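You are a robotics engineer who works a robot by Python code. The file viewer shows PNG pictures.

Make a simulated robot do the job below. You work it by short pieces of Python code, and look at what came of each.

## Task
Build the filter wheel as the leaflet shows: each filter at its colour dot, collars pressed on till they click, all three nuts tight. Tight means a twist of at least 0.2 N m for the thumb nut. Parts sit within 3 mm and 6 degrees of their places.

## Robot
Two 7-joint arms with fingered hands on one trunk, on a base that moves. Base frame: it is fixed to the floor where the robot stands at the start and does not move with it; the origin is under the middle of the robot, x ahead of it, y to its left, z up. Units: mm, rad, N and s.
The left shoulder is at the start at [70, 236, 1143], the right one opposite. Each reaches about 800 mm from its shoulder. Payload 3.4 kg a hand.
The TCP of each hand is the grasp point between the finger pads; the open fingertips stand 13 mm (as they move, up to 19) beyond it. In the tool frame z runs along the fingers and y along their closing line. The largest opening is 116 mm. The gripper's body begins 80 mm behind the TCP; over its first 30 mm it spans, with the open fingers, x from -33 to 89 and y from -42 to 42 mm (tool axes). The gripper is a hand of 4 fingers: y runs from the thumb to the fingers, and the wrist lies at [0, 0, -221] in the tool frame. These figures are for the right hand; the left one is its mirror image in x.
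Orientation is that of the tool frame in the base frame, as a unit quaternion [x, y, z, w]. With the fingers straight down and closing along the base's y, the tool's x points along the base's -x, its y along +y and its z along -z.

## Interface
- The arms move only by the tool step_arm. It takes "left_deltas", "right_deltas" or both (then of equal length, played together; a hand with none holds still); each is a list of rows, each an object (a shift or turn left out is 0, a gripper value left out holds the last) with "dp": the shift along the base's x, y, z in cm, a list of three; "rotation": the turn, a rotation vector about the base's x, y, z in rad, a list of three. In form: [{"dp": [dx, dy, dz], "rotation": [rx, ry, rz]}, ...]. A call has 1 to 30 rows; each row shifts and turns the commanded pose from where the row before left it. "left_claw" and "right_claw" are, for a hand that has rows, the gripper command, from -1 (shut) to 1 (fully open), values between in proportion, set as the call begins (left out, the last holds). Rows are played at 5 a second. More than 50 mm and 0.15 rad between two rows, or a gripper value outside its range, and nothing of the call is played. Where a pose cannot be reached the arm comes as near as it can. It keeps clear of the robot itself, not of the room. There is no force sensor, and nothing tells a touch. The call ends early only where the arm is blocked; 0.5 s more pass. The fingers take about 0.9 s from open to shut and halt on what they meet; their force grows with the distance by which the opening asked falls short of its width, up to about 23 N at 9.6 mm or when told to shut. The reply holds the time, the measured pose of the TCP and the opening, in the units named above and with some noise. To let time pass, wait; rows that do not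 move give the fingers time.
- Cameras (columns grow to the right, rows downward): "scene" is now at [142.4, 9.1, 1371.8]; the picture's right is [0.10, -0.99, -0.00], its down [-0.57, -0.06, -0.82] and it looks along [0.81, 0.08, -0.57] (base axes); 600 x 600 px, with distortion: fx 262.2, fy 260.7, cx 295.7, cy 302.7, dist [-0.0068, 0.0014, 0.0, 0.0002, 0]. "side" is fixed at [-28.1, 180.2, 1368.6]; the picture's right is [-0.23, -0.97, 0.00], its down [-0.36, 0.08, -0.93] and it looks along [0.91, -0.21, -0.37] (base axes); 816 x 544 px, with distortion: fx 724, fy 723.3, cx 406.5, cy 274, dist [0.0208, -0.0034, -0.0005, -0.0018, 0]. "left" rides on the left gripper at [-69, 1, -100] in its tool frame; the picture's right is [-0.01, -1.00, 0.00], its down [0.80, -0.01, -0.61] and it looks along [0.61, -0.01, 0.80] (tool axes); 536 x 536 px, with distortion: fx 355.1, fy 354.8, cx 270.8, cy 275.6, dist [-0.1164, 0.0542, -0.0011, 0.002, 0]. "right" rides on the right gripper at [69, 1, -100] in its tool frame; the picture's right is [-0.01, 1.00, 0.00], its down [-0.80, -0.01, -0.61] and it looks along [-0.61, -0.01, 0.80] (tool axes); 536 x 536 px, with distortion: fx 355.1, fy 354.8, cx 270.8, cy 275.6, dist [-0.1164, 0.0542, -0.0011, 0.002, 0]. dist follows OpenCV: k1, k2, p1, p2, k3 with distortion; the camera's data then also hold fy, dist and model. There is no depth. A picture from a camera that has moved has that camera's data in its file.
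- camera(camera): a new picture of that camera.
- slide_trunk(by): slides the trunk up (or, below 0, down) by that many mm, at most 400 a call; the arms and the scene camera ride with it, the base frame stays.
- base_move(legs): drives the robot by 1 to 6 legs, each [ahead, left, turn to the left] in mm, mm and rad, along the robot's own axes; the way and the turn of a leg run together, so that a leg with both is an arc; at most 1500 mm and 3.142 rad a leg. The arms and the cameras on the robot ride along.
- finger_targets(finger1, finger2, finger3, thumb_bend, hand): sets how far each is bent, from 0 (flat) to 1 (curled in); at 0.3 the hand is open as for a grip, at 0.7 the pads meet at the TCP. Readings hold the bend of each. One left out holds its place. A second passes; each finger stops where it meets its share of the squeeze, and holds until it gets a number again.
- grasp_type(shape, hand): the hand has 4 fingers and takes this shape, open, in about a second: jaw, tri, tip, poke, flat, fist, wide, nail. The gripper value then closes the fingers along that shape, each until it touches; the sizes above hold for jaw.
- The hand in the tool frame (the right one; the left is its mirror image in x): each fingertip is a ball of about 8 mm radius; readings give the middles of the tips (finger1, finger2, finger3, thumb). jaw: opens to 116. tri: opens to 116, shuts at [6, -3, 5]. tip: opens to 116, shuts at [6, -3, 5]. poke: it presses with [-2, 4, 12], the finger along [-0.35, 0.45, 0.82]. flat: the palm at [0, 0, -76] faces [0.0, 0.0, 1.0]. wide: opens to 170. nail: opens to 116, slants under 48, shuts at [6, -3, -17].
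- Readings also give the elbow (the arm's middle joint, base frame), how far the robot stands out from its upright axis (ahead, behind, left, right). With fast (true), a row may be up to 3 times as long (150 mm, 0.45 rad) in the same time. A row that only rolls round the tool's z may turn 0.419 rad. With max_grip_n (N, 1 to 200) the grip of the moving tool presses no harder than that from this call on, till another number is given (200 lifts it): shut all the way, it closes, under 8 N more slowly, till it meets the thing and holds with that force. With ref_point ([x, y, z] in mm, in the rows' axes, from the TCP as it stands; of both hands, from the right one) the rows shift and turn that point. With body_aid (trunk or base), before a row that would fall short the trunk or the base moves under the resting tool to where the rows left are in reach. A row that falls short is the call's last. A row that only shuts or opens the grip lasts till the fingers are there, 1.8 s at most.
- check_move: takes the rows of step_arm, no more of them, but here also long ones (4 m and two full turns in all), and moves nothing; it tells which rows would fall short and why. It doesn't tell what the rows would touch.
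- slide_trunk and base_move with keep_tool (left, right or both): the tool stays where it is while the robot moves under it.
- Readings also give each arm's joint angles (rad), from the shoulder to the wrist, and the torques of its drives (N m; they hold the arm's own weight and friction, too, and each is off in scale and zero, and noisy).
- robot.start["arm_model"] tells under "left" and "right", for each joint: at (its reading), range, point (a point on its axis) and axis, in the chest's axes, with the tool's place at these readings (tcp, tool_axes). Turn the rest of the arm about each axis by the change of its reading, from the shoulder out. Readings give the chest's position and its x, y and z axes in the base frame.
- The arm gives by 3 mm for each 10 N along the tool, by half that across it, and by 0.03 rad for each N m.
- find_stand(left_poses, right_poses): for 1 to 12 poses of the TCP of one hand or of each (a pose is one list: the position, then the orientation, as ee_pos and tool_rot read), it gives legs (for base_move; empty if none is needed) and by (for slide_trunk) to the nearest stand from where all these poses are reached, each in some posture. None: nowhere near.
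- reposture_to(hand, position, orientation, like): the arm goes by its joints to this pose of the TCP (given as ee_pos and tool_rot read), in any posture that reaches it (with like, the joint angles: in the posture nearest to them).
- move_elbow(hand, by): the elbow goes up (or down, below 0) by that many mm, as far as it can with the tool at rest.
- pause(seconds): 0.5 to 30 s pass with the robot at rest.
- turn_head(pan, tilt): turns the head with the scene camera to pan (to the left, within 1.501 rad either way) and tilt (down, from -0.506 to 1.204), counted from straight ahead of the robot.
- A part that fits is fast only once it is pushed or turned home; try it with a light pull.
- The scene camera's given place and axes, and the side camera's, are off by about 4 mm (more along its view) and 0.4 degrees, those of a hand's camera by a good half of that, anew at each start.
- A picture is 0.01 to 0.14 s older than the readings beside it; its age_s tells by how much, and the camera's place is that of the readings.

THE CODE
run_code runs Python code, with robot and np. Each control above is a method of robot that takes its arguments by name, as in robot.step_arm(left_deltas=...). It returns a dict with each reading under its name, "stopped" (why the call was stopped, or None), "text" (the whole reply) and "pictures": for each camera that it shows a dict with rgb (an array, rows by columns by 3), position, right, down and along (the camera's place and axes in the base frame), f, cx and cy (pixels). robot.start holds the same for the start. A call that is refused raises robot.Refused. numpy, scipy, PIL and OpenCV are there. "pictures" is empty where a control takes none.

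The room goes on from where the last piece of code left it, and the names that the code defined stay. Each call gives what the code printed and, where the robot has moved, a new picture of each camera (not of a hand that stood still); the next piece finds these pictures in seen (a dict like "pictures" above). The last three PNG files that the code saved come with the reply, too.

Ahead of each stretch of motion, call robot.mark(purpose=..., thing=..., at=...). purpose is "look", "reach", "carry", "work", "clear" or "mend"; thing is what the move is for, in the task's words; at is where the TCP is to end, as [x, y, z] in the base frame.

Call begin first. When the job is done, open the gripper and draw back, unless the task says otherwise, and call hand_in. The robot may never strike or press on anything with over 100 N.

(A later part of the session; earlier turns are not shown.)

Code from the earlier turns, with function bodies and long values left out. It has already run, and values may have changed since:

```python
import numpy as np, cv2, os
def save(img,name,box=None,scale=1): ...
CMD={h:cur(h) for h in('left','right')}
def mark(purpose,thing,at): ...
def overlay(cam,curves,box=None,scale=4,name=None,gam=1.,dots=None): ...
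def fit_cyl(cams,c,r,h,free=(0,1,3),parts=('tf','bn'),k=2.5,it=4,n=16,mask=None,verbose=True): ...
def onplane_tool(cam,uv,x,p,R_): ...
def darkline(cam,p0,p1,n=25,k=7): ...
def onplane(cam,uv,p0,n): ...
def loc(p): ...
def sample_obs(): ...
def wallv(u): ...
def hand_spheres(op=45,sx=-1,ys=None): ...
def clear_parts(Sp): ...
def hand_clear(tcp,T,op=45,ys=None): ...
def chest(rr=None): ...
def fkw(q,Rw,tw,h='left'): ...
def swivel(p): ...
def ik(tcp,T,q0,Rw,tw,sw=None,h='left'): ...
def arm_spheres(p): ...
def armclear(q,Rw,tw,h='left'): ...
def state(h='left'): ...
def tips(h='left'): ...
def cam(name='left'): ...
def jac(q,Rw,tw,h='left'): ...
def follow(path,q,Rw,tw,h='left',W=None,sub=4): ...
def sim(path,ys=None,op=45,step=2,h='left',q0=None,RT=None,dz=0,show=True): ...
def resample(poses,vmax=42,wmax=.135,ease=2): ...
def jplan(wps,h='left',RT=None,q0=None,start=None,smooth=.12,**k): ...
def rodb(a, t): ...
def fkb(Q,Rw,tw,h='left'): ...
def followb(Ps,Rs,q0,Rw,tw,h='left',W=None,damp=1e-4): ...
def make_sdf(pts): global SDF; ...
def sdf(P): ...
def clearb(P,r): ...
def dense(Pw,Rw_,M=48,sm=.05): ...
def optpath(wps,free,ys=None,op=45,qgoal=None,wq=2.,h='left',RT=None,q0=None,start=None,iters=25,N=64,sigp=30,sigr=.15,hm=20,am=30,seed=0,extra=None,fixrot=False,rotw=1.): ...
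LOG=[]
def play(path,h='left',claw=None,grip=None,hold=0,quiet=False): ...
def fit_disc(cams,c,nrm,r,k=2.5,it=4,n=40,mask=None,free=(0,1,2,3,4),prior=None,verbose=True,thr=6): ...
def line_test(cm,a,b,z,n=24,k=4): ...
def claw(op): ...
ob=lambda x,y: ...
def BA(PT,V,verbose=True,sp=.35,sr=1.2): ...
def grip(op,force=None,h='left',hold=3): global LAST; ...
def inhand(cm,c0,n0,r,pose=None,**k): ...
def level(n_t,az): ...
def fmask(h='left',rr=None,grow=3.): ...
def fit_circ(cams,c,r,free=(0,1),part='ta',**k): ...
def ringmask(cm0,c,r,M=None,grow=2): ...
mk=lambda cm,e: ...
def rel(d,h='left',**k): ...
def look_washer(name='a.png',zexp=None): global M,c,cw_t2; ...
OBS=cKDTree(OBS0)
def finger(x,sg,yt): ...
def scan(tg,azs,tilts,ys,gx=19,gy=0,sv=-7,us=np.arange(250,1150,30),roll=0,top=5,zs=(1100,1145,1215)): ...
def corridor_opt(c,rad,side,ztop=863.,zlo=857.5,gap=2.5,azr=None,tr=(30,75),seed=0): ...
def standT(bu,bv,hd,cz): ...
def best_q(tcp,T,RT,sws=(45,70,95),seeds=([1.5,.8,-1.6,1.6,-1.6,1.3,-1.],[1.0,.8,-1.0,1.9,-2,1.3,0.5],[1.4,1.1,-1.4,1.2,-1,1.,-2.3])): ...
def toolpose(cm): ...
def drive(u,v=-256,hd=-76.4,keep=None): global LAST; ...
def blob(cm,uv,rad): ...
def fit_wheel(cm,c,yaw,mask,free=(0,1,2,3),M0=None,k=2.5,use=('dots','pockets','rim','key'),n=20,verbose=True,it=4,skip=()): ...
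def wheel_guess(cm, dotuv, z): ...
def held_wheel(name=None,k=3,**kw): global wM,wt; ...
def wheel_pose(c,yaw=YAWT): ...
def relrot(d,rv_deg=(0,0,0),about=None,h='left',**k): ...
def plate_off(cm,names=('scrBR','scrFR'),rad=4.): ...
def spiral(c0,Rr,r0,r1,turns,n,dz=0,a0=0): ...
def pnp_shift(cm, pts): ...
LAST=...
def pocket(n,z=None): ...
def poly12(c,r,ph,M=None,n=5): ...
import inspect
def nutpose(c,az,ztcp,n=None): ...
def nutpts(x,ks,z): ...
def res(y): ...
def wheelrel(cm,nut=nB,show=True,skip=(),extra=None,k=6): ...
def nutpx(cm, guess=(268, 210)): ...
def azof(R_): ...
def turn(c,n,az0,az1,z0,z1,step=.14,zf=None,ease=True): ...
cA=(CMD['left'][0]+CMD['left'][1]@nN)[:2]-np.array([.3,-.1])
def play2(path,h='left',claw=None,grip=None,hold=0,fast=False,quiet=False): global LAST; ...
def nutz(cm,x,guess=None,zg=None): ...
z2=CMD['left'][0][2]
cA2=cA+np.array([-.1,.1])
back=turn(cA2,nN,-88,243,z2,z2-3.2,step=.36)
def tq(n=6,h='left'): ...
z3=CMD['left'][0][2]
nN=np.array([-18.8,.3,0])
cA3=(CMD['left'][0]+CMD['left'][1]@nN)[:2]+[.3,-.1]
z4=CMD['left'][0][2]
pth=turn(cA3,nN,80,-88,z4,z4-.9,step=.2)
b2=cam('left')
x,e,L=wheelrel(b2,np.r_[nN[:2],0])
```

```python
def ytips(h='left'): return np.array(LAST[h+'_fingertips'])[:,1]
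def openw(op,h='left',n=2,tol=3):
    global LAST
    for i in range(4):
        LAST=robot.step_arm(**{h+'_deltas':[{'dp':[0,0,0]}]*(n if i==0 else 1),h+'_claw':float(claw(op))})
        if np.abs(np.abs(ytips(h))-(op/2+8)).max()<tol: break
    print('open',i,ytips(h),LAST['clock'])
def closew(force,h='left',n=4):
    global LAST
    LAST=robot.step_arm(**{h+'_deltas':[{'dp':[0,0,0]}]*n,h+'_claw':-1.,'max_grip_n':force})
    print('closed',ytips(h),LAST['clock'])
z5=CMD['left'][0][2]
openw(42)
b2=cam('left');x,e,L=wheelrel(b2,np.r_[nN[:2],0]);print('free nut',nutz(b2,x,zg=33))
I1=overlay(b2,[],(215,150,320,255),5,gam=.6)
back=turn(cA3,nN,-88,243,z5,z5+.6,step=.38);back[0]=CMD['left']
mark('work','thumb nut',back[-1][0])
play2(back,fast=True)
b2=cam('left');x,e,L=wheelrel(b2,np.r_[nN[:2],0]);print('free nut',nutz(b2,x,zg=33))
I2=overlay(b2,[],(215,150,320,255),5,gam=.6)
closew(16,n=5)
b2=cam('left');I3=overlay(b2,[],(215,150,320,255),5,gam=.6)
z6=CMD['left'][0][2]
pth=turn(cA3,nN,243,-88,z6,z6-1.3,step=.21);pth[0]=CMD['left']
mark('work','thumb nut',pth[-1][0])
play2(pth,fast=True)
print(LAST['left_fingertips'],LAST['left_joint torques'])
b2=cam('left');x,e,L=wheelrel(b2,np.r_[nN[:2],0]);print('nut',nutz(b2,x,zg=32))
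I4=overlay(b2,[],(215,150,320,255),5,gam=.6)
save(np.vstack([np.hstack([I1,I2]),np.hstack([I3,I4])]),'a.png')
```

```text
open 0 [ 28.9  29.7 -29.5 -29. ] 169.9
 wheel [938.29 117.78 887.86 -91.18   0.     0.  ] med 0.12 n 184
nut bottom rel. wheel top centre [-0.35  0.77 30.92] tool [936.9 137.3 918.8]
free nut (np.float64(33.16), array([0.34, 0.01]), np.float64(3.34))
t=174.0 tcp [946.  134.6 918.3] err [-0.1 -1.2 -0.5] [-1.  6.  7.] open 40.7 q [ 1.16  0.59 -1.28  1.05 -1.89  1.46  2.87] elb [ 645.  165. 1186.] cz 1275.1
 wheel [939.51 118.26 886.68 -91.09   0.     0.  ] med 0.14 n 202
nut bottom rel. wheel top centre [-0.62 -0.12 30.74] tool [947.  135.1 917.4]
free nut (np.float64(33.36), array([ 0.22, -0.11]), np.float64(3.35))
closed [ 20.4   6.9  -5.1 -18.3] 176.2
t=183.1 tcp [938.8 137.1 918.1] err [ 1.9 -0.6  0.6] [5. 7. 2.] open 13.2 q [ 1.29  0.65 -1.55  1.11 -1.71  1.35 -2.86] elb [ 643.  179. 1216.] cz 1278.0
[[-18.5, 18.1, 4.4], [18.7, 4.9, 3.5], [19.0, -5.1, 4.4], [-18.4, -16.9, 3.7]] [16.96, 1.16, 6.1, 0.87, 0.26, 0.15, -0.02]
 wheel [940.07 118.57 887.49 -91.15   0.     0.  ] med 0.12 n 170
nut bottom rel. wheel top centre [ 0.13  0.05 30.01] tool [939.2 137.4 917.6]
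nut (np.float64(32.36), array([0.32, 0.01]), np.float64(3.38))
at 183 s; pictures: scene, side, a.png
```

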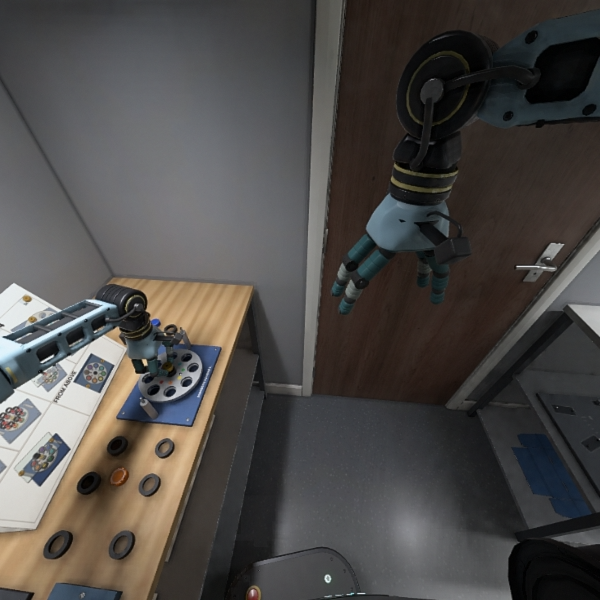

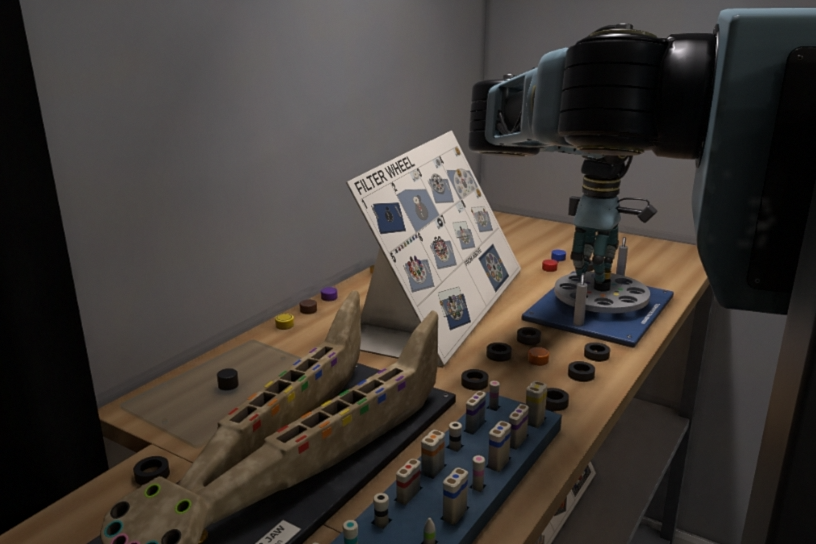

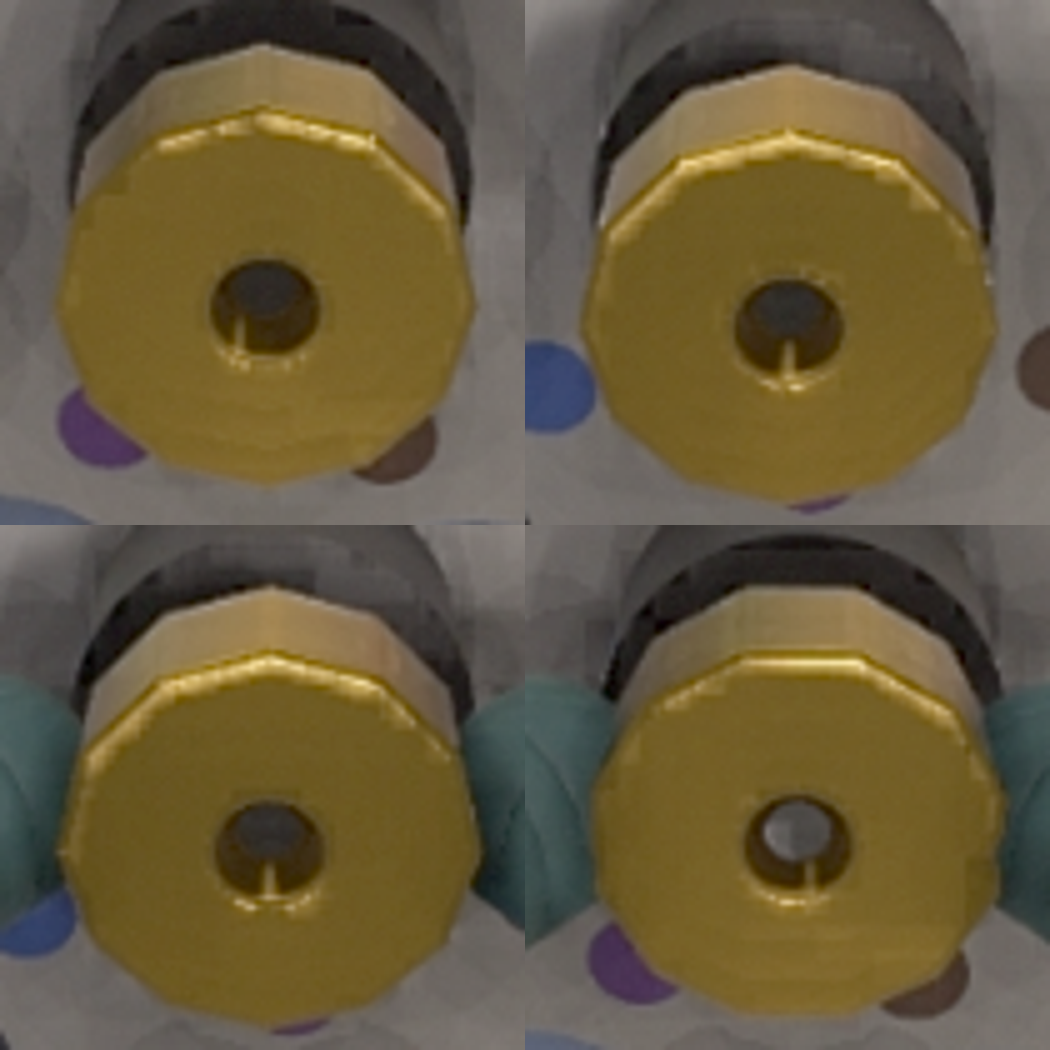

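```python
def wrench(h='left',nt=(-18.8,0,5)):
    Rw,tw=chest();q=np.array(LAST[h+'_joint angles']);t,R_,p,a=fkw(q,Rw,tw,h);tau=np.array(LAST[h+'_joint torques'])[4:]
    c=t+R_@np.array(nt,float)
    # unknown Fu,Fv (N) at the nut and Mz (Nm) exerted by the hand
    A=np.array([[np.cross(a[j],(c-p[j])/1000)[0],np.cross(a[j],(c-p[j])/1000)[1],a[j][2]] for j in (4,5,6)])
    return np.linalg.solve(A,tau).round(2)
print('now',wrench())
z5=CMD['left'][0][2]
openw(42)
print('free',wrench(),LAST['left_joint torques'])
back=turn(cA3,nN,-88,243,z5,z5+1.7,step=.38);back[0]=CMD['left']
mark('work','thumb nut',back[-1][0])
play2(back,fast=True)
print('free',wrench(),LAST['left_joint torques'])
closew(200,n=6)
b2=cam('left');Is=[overlay(b2,[],(215,150,320,255),5,gam=.6)];print(wrench())
z6=CMD['left'][0][2];az=243
for az1 in (133,23,-88):
    pth=turn(cA3,nN,az,az1,CMD['left'][0][2],CMD['left'][0][2]-.3,step=.2);pth[0]=CMD['left'];az=az1
    mark('work','thumb nut',pth[-1][0])
    play2(pth,fast=True);w=wrench()
    print(az,ytips(),LAST['left_joint torques'],w)
    b2=cam('left');Is.append(overlay(b2,[],(215,150,320,255),5,gam=.6))
    if abs(w[2])>.15: break
x,e,L=wheelrel(b2,np.r_[nN[:2],0]);print('nut',nutz(b2,x,zg=31.5))
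while len(Is)<4: Is.append(Is[0]*0)
save(np.vstack([np.hstack(Is[:2]),np.hstack(Is[2:])]),'a.png')
```

```text
now [-0.93 -1.   -0.  ]
open 0 [ 29.4  28.7 -29.5 -29.4] 185.1
free [-0.04 -0.17 -0.04] [13.86, 0.69, 5.01, -0.4, 0.03, 0.0, -0.04]
t=189.1 tcp [947.5 134.7 919.7] err [ 1.4 -1.1  0.5] [ 1.  2. 11.] open 42.8 q [ 1.17  0.59 -1.29  1.05 -1.89  1.45  2.87] elb [ 645.  165. 1189.] cz 1276.9
free [0.07 0.58 0.  ] [14.25, 1.34, 4.55, 1.41, -0.13, 0.01, 0.0]
closed [ 18.1   9.6  -1.2 -16.9] 191.5
[-0.05 -1.4  -0.02]
t=194.2 tcp [953.6 103.5 918.3] err [ 2.7 -1.9 -0.6] [-4. -2.  3.] open 16.7 q [ 1.22  0.56 -1.4   1.08 -1.82  1.41  1.03] elb [ 655.  160. 1197.] cz 1277.1
133 [ 18.1   9.6  -1.2 -17.2] [15.2, 1.82, 4.74, 0.29, -0.26, 0.51, -0.03] [-1.86  1.71 -0.03]
t=196.8 tcp [921.9 109.7 919.1] err [ 1.2 -1.6  0.5] [-4.  2.  2.] open 17.3 q [ 1.24  0.69 -1.49  1.27 -1.77  1.38 -0.82] elb [ 632.  185. 1208.] cz 1277.1
23 [ 17.    9.6  -1.2 -17.2] [14.66, 2.59, 4.99, -0.31, -0.31, 0.22, -0.07] [-0.45  1.59 -0.1 ]
t=200.3 tcp [938.  137.4 917.8] err [ 1.1 -0.3 -0.5] [7. 2. 9.] open 16.8 q [ 1.29  0.65 -1.54  1.12 -1.72  1.35 -2.85] elb [ 641.  177. 1213.] cz 1276.5
-88 [ 17.    9.6  -1.2 -16.7] [15.02, 0.63, 5.51, 1.05, 0.4, 0.09, -0.08] [-0.85 -1.74 -0.06]
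 wheel [939.66 119.05 887.68 -91.     0.     0.  ] med 0.12 n 166
nut bottom rel. wheel top centre [ 0.68  0.17 31.59] tool [939.2 138.  919.3]
nut (np.float64(31.55), array([0.34, 0.02]), np.float64(3.38))
at 200 s; pictures: scene, left, side, a.png
```

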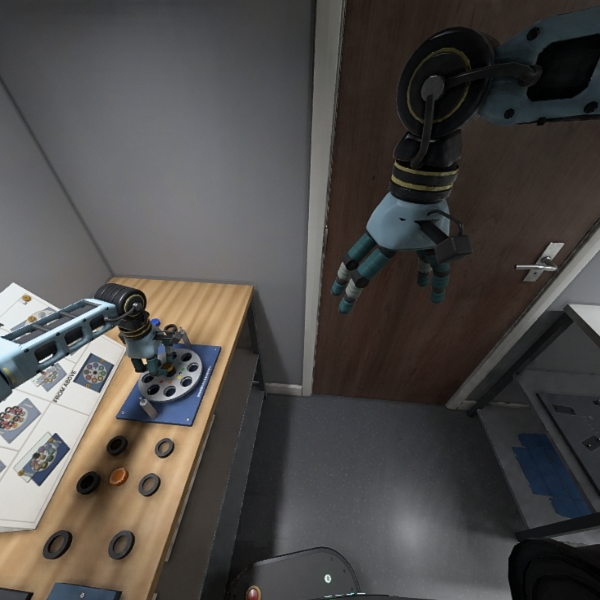

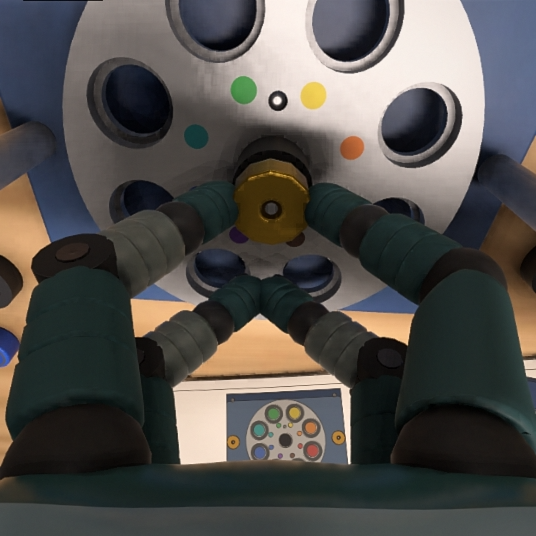

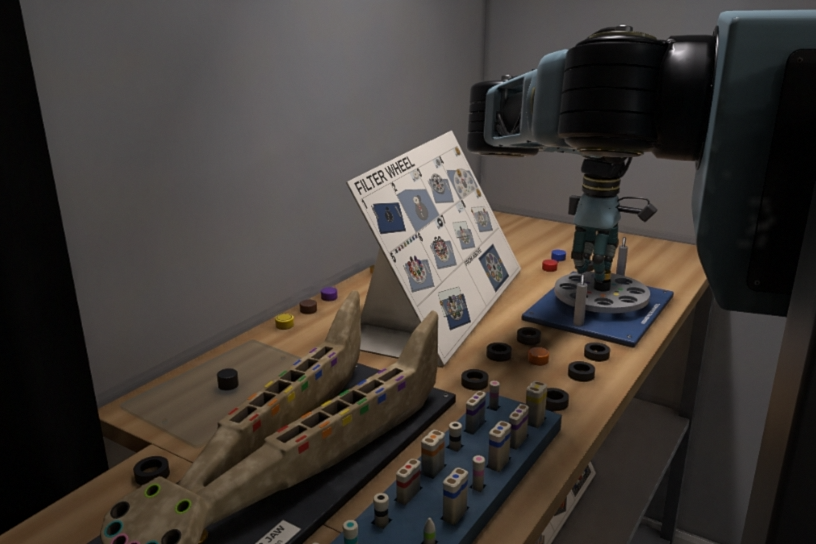

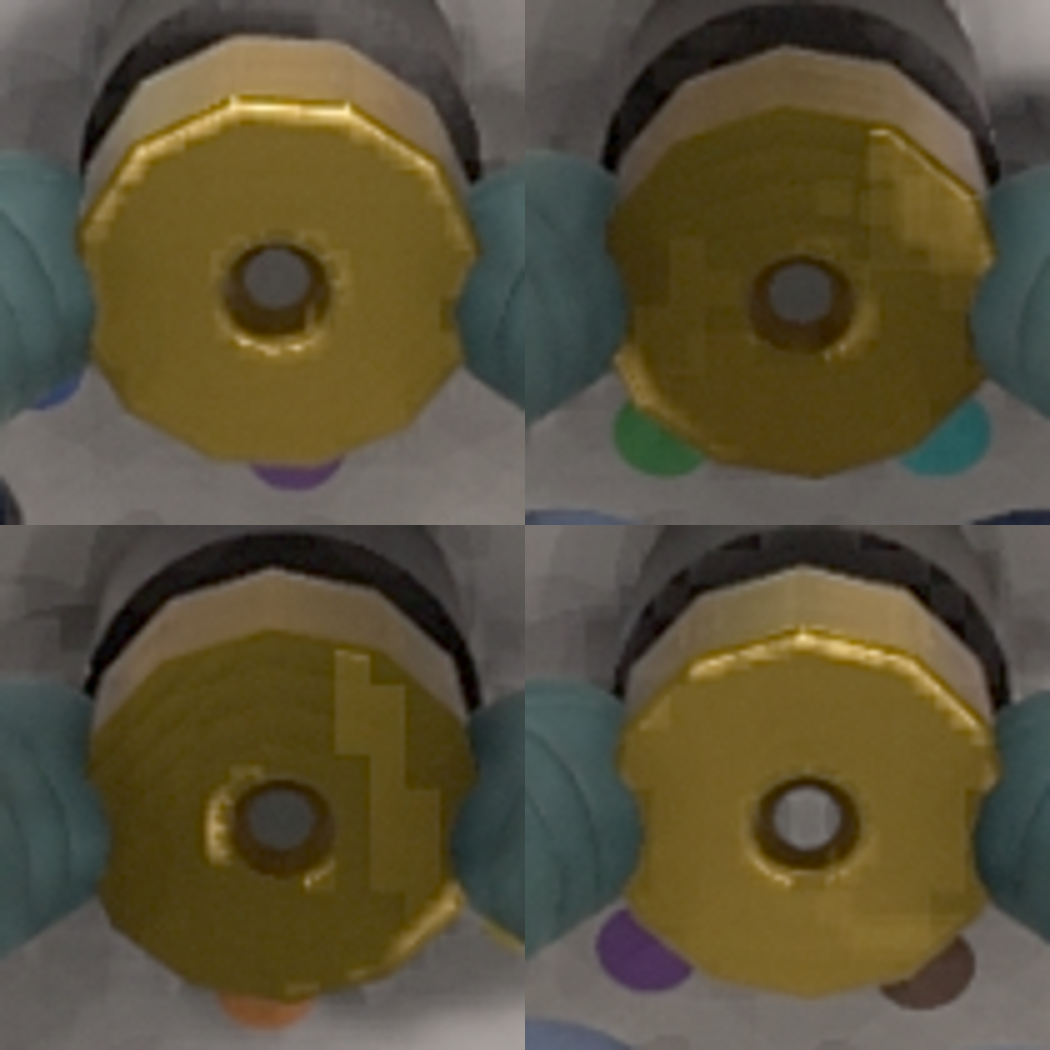

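```python
z5=CMD['left'][0][2]
openw(42)
cA3=cA3+np.array([-.3,0])
back=turn(cA3,nN,-88,243,z5,z5-.6,step=.38);back[0]=CMD['left']
mark('work','thumb nut',back[-1][0])
play2(back,fast=True)
print('free',wrench(),LAST['left_joint torques'])
closew(200,n=6)
b2=cam('left');Is=[overlay(b2,[],(215,150,320,255),5,gam=.6)];print(wrench())
z6=CMD['left'][0][2];az=243
for az1 in (133,23,-88):
    pth=turn(cA3,nN,az,az1,CMD['left'][0][2],CMD['left'][0][2]-.3,step=.2);pth[0]=CMD['left'];az=az1
    mark('work','thumb nut',pth[-1][0])
    play2(pth,fast=True);w=wrench()
    print(az,ytips(),LAST['left_joint torques'],w)
    b2=cam('left');Is.append(overlay(b2,[],(215,150,320,255),5,gam=.6))
    if abs(w[2])>.15: break
x,e,L=wheelrel(b2,np.r_[nN[:2],0]);print('nut',nutz(b2,x,zg=31.2))
while len(Is)<4: Is.append(Is[0]*0)
save(np.vstack([np.hstack(Is[:2]),np.hstack(Is[2:])]),'a.png')
```

```text
open 0 [ 29.1  27.4 -29.6 -28.4] 202.6
t=206.4 tcp [947.8 134.9 919.7] err [ 2.  -0.8  2. ] [-2.  4. 11.] open 40.9 q [ 1.17  0.59 -1.29  1.05 -1.88  1.45  2.88] elb [ 644.  161. 1186.] cz 1273.9
free [ 0.14 -0.22 -0.03] [14.22, 2.09, 4.87, 0.98, 0.04, -0.04, -0.03]
closed [ 17.4   4.3  -6.5 -16.4] 209.3
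[ 0.73 -0.16  0.04]
t=212.0 tcp [952.7 105.  919. ] err [ 2.1 -0.3  1.6] [-6. -6.  6.] open 13.3 q [ 1.22  0.57 -1.4   1.09 -1.82  1.41  1.03] elb [ 654.  162. 1197.] cz 1273.6
133 [ 18.5   4.3  -6.5 -16.4] [17.76, 1.74, 6.36, 1.26, -0.12, -0.05, -0.05] [ 0.35  0.42 -0.04]
t=214.9 tcp [920.8 109.4 918.3] err [ 0.5 -1.8  1.2] [-3.  1.  3.] open 13.5 q [ 1.26  0.7  -1.51  1.28 -1.76  1.36 -0.81] elb [ 631.  188. 1206.] cz 1276.9
23 [ 18.5   4.3  -6.5 -16.4] [14.65, 1.93, 5.4, 0.16, -0.1, 0.47, 0.06] [-1.77  1.2   0.03]
t=217.5 tcp [939.1 136.3 919. ] err [ 2.5 -1.4  2.2] [ 6. -0.  4.] open 13.5 q [ 1.3   0.65 -1.56  1.13 -1.71  1.34 -2.85] elb [ 641.  176. 1214.] cz 1277.2
-88 [ 18.5   4.3  -6.5 -16. ] [18.52, -0.56, 7.44, 0.59, 0.03, -0.47, 0.01] [ 1.98 -0.63 -0.03]
 wheel [939.01 117.58 887.78 -91.13   0.     0.  ] med 0.12 n 167
nut bottom rel. wheel top centre [ 0.13  0.08 31.49] tool [938.1 136.4 919.4]
nut (np.float64(32.19), array([0.28, 0.01]), np.float64(2.81))
at 217 s; pictures: scene, left, side, a.png
```

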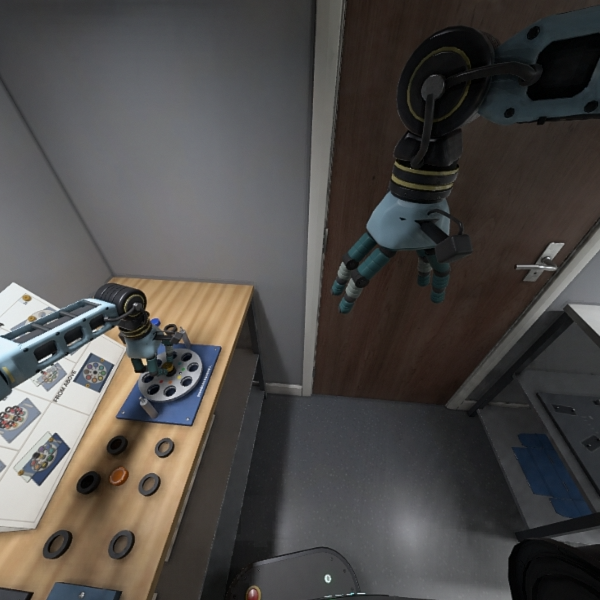

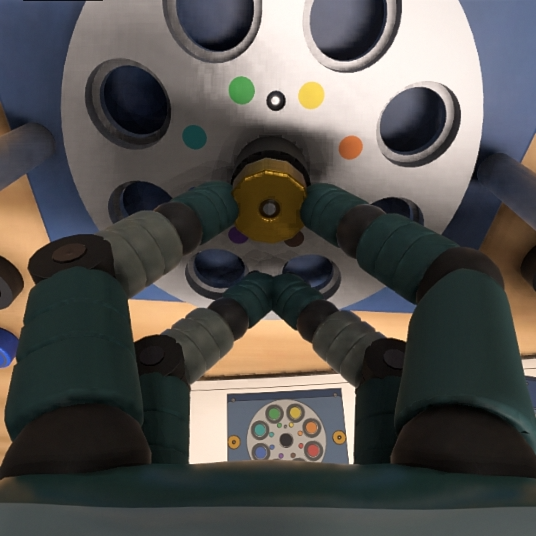

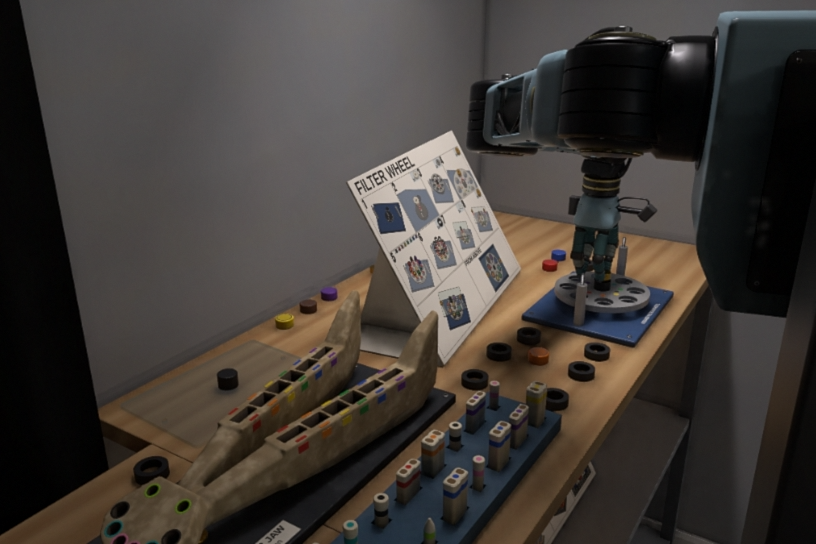

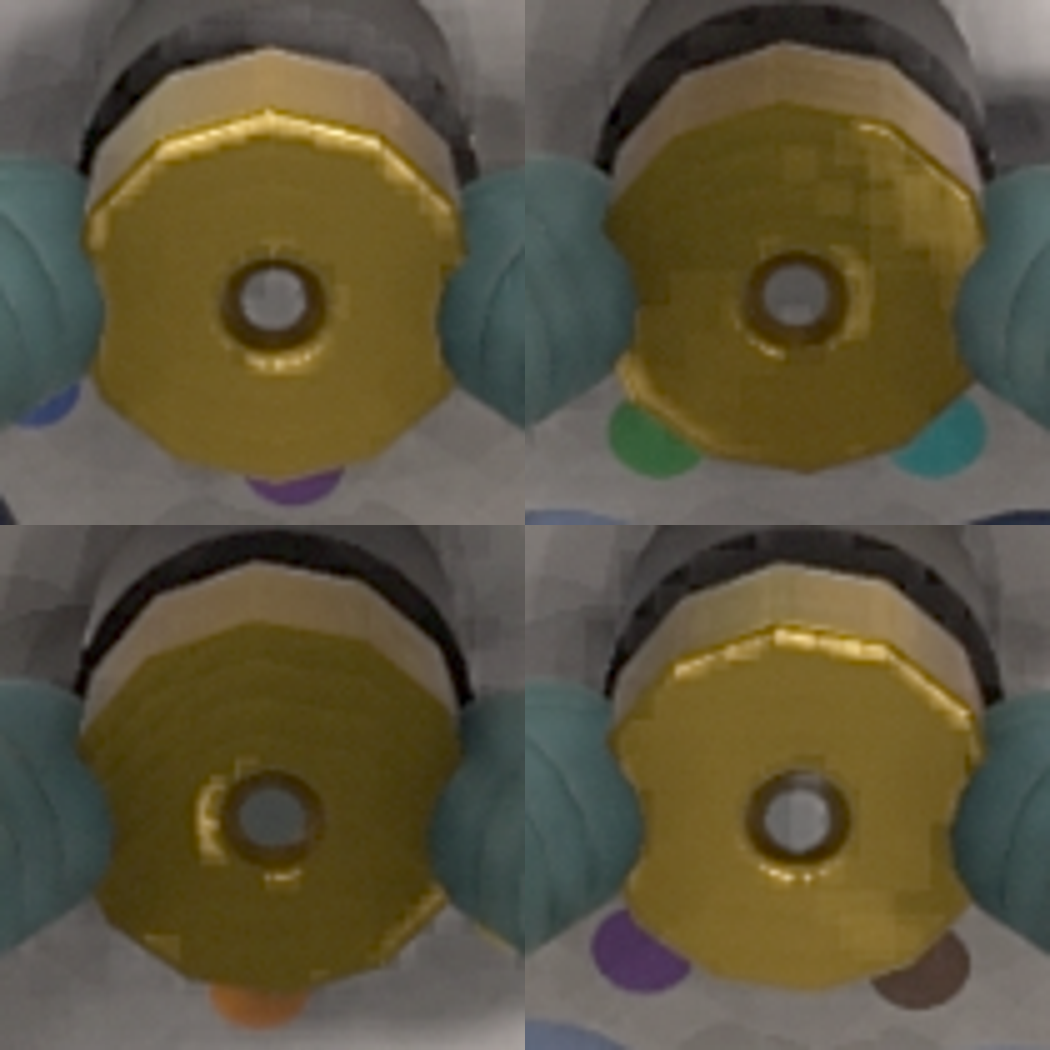

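```python
def restroke(cA,nN,dz,az0=243,azs=(133,23,-88),feed=.3,thr=.13,azfrom=-88,op=42):
    global Is,b2
    z5=CMD['left'][0][2]
    openw(op)
    back=turn(cA,nN,azfrom,az0,z5,z5+dz,step=.38);back[0]=CMD['left']
    mark('work','thumb nut',back[-1][0])
    play2(back,fast=True)
    print('free',wrench(),LAST['left_joint torques'])
    closew(200,n=6)
    b2=cam('left');Is=[overlay(b2,[],(215,150,320,255),5,gam=.6)];print(wrench())
    az=az0
    for az1 in azs:
        pth=turn(cA,nN,az,az1,CMD['left'][0][2],CMD['left'][0][2]-feed,step=.2);pth[0]=CMD['left'];az=az1
        mark('work','thumb nut',pth[-1][0])
        play2(pth,fast=True);w=wrench()
        print(az,ytips(),LAST['left_joint torques'],w)
        b2=cam('left');Is.append(overlay(b2,[],(215,150,320,255),5,gam=.6))
        if abs(w[2])>thr: break
    while len(Is)<4: Is.append(Is[0]*0)
    save(np.vstack([np.hstack(Is[:2]),np.hstack(Is[2:4])]),'a.png')
    return az
az=restroke(cA3,nN,-1.5)
```

```text
open 0 [ 30.1  29.2 -29.  -28.5] 219.5
t=223.5 tcp [946.9 133.4 917.4] err [ 1.1 -2.4  2.1] [-0.  3.  9.] open 42.4 q [ 1.18  0.59 -1.31  1.05 -1.87  1.44  2.87] elb [ 649.  164. 1189.] cz 1274.9
free [-0.35  0.3   0.02] [13.72, 1.25, 4.81, 1.22, -0.05, 0.09, 0.01]
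closed [ 16.4   5.9  -4.  -17.4] 226.1
[0.42 0.33 0.08]
t=228.8 tcp [951.5 105.1 917.8] err [ 0.9 -0.2  2.8] [-4.  2.  3.] open 14.1 q [ 1.23  0.56 -1.41  1.08 -1.81  1.41  1.03] elb [ 652.  161. 1196.] cz 1274.9
133 [ 16.4   5.2  -4.  -17.2] [14.75, 1.19, 5.69, 1.27, 0.07, -0.08, -0.07] [ 0.24 -0.45 -0.07]
t=231.5 tcp [923.1 109.  917. ] err [ 2.7 -2.3  2.3] [-2.  3. 14.] open 14.0 q [ 1.25  0.69 -1.5   1.27 -1.77  1.38 -0.8 ] elb [ 633.  186. 1205.] cz 1274.9
23 [ 16.4   5.2  -4.  -17. ] [13.98, 0.8, 5.14, 1.42, 0.11, -0.06, -0.21] [ 0.02 -0.73 -0.2 ]
at 231 s; pictures: scene, left, side, a.png
```

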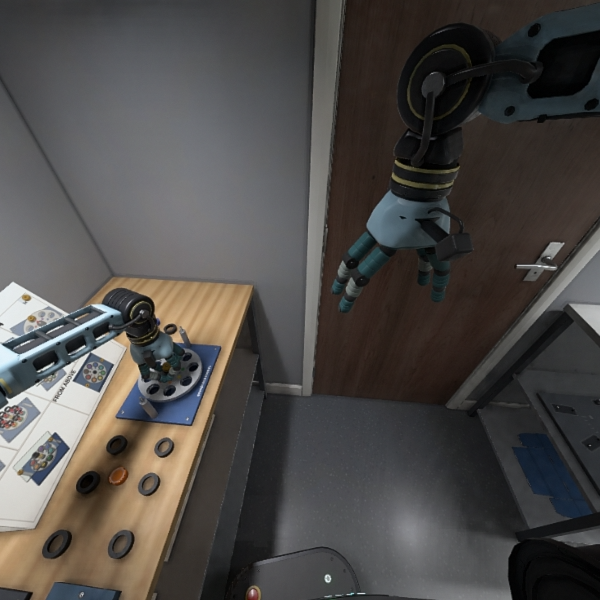

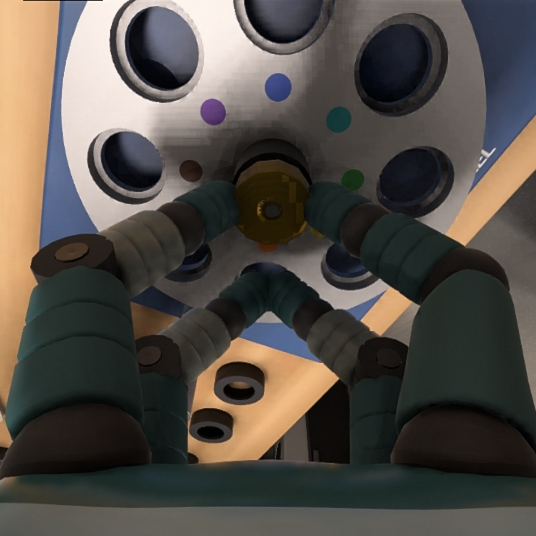

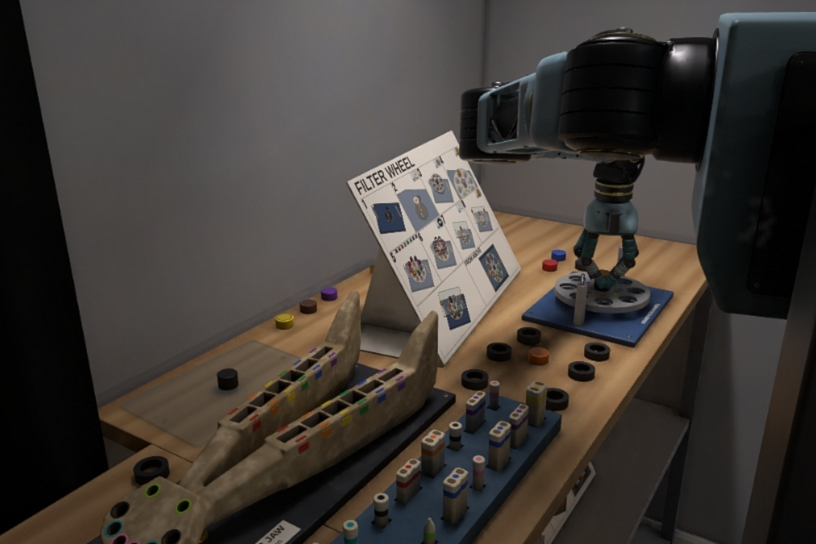

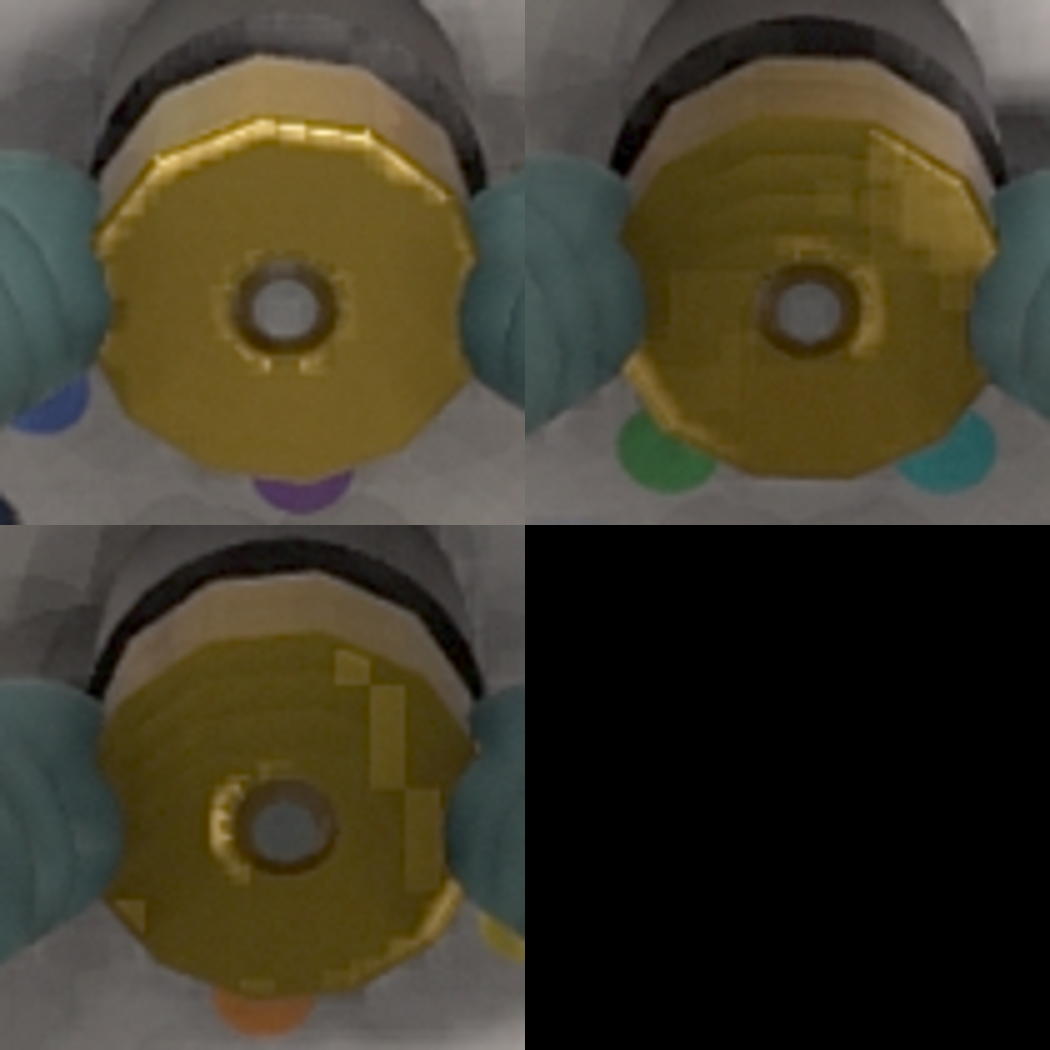

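```python
Is=[Is[2]]
for az1 in (-17,-52):
    pth=turn(cA3,nN,az,az1,CMD['left'][0][2],CMD['left'][0][2]-.2,step=.14);pth[0]=CMD['left'];az=az1
    mark('work','thumb nut',pth[-1][0])
    play2(pth);w=wrench()
    print(az,ytips(),LAST['left_joint torques'],w)
    b2=cam('left');Is.append(overlay(b2,[],(215,150,320,255),5,gam=.6))
    if abs(w[2])>.36: break
while len(Is)<4: Is.append(Is[0]*0)
save(np.vstack([np.hstack(Is[:2]),np.hstack(Is[2:4])]),'a.png')
x,e,L=wheelrel(b2,np.r_[nN[:2],0])
```

```text
t=233.2 tcp [921.2 123.9 916.8] err [ 1.8 -0.2  2.3] [-1. -2. 15.] open 14.0 q [ 1.26  0.72 -1.52  1.27 -1.75  1.36 -1.52] elb [ 625.  192. 1208.] cz 1274.9
-17 [ 16.4   5.2  -4.  -17. ] [13.71, 0.31, 6.07, 1.4, 0.13, -0.29, -0.29] [ 0.93 -1.23 -0.27]
t=235.0 tcp [924.6 137.4 917.7] err [-1.1  3.9  3.4] [ 0.  8. 16.] open 13.1 q [ 1.29  0.69 -1.56  1.19 -1.71  1.35 -2.19] elb [ 635.  185. 1214.] cz 1276.4
-52 [ 15.4   5.2  -4.  -16. ] [16.1, -4.09, 7.51, 2.68, 1.22, -1.33, -0.29] [ 4.07 -7.2  -0.26]
 wheel [940.17 117.72 886.87 -91.63   0.     0.  ] med 0.15 n 178
nut bottom rel. wheel top centre [-2.08  4.59 30.11] tool [926.1 136.8 917.1]
at 235 s; pictures: scene, left, side, a.png
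```

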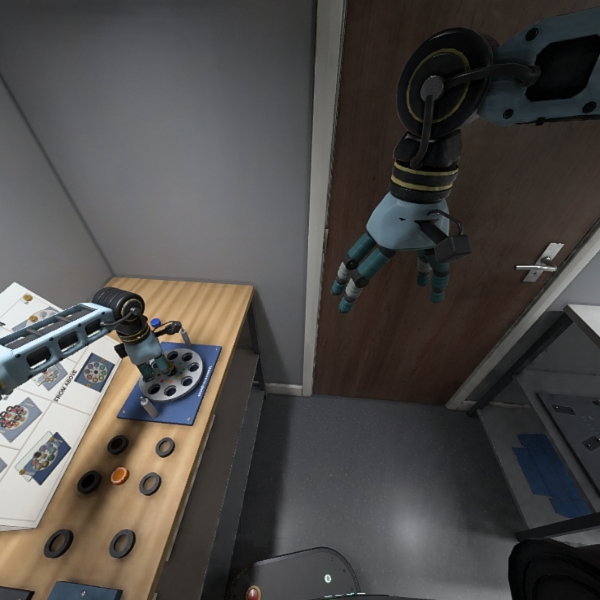

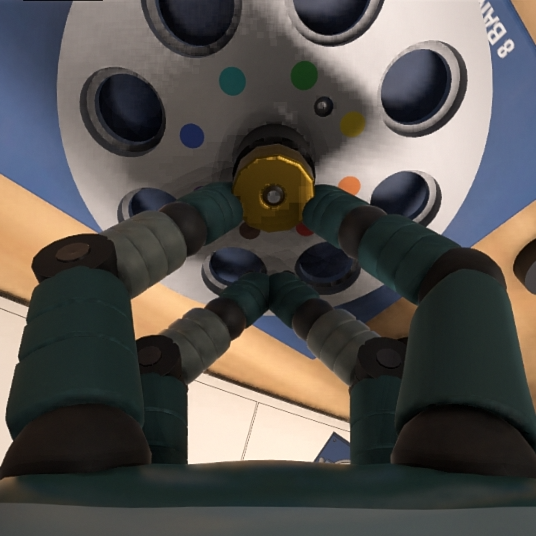

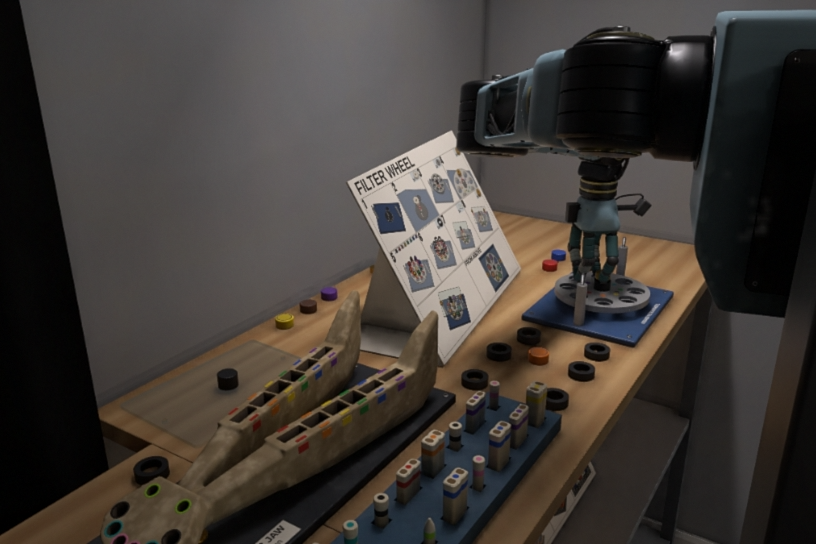

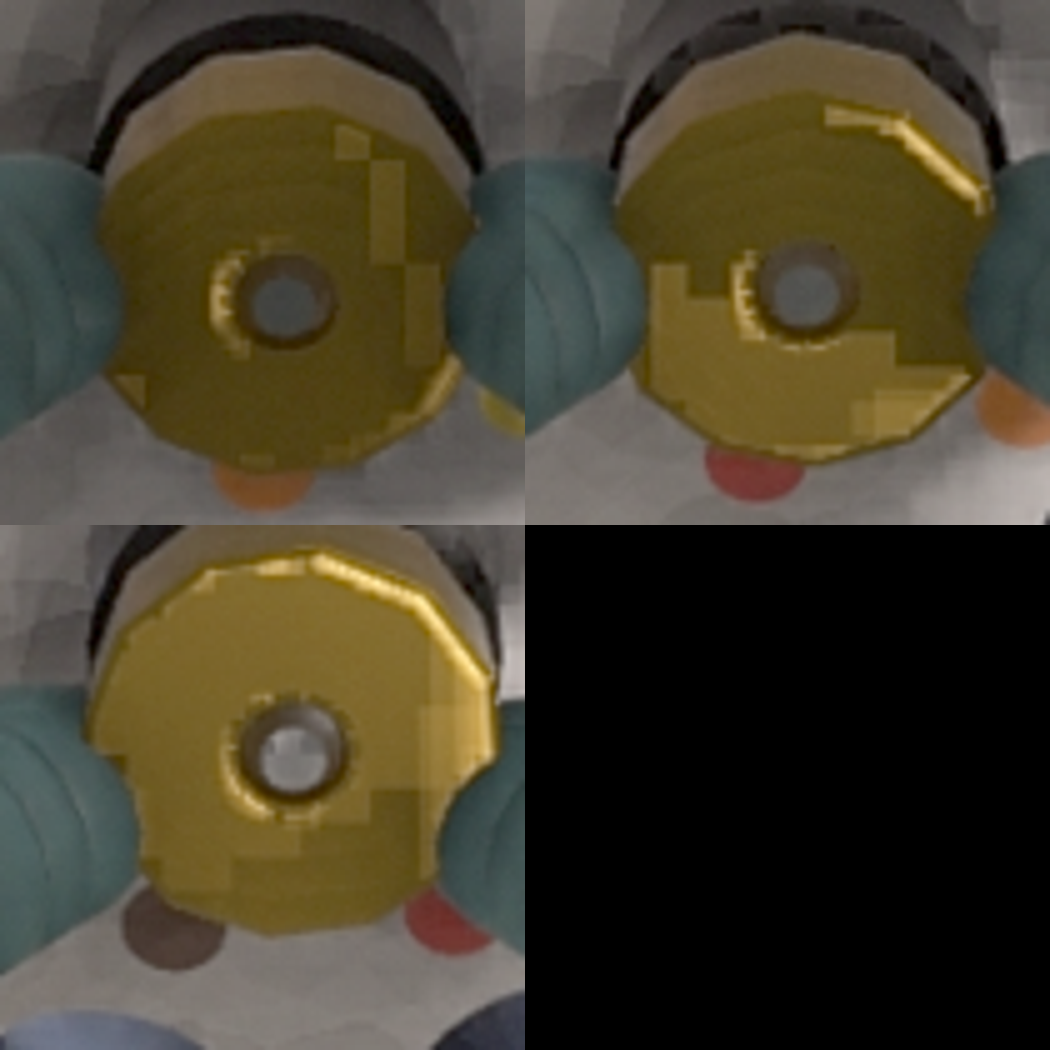

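```python
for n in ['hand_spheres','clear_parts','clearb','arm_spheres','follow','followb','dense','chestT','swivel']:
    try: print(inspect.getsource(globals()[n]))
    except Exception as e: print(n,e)
print(type(OBS),OBS.data.shape,OBS.data.min(0),OBS.data.max(0));print(type(SDF),getattr(SDF,'shape',None))
print(len(LOG),[ (l[0][0][0].round().tolist(),l[0][-1][0].round().tolist(),l[3].round(2).tolist()) for l in LOG[:12]])
```

```text
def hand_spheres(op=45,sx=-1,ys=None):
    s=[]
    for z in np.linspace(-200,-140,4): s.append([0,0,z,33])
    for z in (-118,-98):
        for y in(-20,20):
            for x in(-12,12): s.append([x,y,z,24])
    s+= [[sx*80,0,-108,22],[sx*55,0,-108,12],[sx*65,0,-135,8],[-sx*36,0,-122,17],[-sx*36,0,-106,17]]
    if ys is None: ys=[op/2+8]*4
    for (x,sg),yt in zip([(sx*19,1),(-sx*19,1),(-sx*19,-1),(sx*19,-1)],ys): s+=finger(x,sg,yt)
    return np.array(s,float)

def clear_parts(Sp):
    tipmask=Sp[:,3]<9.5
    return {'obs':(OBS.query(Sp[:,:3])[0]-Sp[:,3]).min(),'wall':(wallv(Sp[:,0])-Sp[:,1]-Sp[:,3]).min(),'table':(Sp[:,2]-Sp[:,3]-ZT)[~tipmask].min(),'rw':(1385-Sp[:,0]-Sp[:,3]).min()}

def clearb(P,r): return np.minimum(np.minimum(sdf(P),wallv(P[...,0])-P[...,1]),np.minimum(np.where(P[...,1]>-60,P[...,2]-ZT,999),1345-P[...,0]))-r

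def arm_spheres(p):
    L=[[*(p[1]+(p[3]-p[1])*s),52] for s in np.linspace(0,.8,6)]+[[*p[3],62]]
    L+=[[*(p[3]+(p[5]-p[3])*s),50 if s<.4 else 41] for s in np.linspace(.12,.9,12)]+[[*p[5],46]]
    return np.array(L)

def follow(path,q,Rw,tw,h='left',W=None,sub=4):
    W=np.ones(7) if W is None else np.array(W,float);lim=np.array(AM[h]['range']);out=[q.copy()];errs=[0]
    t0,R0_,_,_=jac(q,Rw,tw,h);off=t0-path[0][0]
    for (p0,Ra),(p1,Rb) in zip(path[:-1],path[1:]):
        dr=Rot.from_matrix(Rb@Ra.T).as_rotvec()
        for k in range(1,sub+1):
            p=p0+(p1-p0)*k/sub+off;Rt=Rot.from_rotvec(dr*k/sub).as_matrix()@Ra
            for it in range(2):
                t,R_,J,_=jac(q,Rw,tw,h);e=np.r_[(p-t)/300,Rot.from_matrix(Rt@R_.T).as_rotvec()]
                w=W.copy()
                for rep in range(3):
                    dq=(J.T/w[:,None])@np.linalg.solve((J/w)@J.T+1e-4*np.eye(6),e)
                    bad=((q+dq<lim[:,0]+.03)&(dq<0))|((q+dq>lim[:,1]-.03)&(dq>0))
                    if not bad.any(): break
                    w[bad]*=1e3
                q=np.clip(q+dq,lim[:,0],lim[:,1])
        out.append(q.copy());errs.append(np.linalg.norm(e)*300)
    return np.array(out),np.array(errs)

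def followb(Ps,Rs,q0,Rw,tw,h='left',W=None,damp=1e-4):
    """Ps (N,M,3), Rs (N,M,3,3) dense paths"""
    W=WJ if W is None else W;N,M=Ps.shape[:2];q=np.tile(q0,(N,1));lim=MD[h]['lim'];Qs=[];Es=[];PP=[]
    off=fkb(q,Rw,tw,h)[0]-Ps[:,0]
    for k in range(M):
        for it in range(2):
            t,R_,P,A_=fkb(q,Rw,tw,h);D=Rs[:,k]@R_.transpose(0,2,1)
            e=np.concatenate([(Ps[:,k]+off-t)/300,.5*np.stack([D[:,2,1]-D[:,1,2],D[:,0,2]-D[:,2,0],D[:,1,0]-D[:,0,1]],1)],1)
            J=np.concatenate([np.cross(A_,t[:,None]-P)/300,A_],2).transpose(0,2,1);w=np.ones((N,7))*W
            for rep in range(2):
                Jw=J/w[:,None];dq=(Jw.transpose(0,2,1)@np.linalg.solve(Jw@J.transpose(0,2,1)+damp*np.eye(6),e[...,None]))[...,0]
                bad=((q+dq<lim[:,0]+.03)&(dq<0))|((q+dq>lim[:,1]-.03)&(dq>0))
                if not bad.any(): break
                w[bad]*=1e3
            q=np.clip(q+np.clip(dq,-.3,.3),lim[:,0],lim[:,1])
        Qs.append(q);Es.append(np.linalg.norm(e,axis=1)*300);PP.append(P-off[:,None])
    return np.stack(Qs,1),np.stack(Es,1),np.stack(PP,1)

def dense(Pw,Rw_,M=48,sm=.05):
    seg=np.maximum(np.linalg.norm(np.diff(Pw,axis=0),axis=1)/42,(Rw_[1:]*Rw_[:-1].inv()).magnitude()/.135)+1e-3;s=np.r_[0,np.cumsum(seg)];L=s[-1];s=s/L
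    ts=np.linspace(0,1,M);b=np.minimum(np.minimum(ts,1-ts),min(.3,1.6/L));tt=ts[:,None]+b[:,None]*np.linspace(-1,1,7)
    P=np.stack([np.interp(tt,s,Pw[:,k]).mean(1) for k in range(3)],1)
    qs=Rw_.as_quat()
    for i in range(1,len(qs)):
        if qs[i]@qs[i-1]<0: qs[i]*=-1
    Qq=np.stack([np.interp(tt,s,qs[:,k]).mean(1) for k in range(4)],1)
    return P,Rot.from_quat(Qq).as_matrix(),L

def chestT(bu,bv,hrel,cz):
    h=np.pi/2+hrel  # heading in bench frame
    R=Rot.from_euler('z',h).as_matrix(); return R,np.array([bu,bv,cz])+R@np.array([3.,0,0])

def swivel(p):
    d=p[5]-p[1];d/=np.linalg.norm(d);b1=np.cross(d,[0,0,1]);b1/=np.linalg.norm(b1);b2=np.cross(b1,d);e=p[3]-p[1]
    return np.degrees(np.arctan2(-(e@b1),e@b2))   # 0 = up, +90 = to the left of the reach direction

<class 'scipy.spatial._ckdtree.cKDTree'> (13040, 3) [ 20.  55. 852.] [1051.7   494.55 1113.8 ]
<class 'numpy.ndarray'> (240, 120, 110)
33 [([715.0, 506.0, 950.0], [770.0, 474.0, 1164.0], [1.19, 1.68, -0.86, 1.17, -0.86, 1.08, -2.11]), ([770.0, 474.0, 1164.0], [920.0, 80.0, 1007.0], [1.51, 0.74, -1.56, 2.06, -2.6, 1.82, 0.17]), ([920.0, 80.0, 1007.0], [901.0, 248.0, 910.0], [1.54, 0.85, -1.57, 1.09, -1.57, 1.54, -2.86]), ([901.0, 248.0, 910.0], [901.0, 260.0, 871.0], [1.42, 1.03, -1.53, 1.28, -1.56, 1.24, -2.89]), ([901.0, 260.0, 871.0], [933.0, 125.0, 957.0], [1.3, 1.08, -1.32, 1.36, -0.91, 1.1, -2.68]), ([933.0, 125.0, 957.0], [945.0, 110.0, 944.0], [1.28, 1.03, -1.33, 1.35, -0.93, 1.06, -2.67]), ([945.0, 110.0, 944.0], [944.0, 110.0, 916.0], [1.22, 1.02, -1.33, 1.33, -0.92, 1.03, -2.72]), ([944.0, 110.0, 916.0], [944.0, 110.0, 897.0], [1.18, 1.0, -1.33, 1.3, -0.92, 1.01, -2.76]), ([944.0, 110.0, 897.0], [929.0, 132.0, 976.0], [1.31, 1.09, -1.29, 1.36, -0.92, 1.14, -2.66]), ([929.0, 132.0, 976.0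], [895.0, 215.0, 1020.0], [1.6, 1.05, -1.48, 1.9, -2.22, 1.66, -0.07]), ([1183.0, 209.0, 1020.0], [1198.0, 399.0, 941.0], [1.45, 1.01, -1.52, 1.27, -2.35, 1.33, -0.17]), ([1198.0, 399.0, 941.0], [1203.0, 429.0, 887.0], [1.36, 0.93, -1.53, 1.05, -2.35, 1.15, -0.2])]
at 235 s; pictures: none, as the robot has not moved
```

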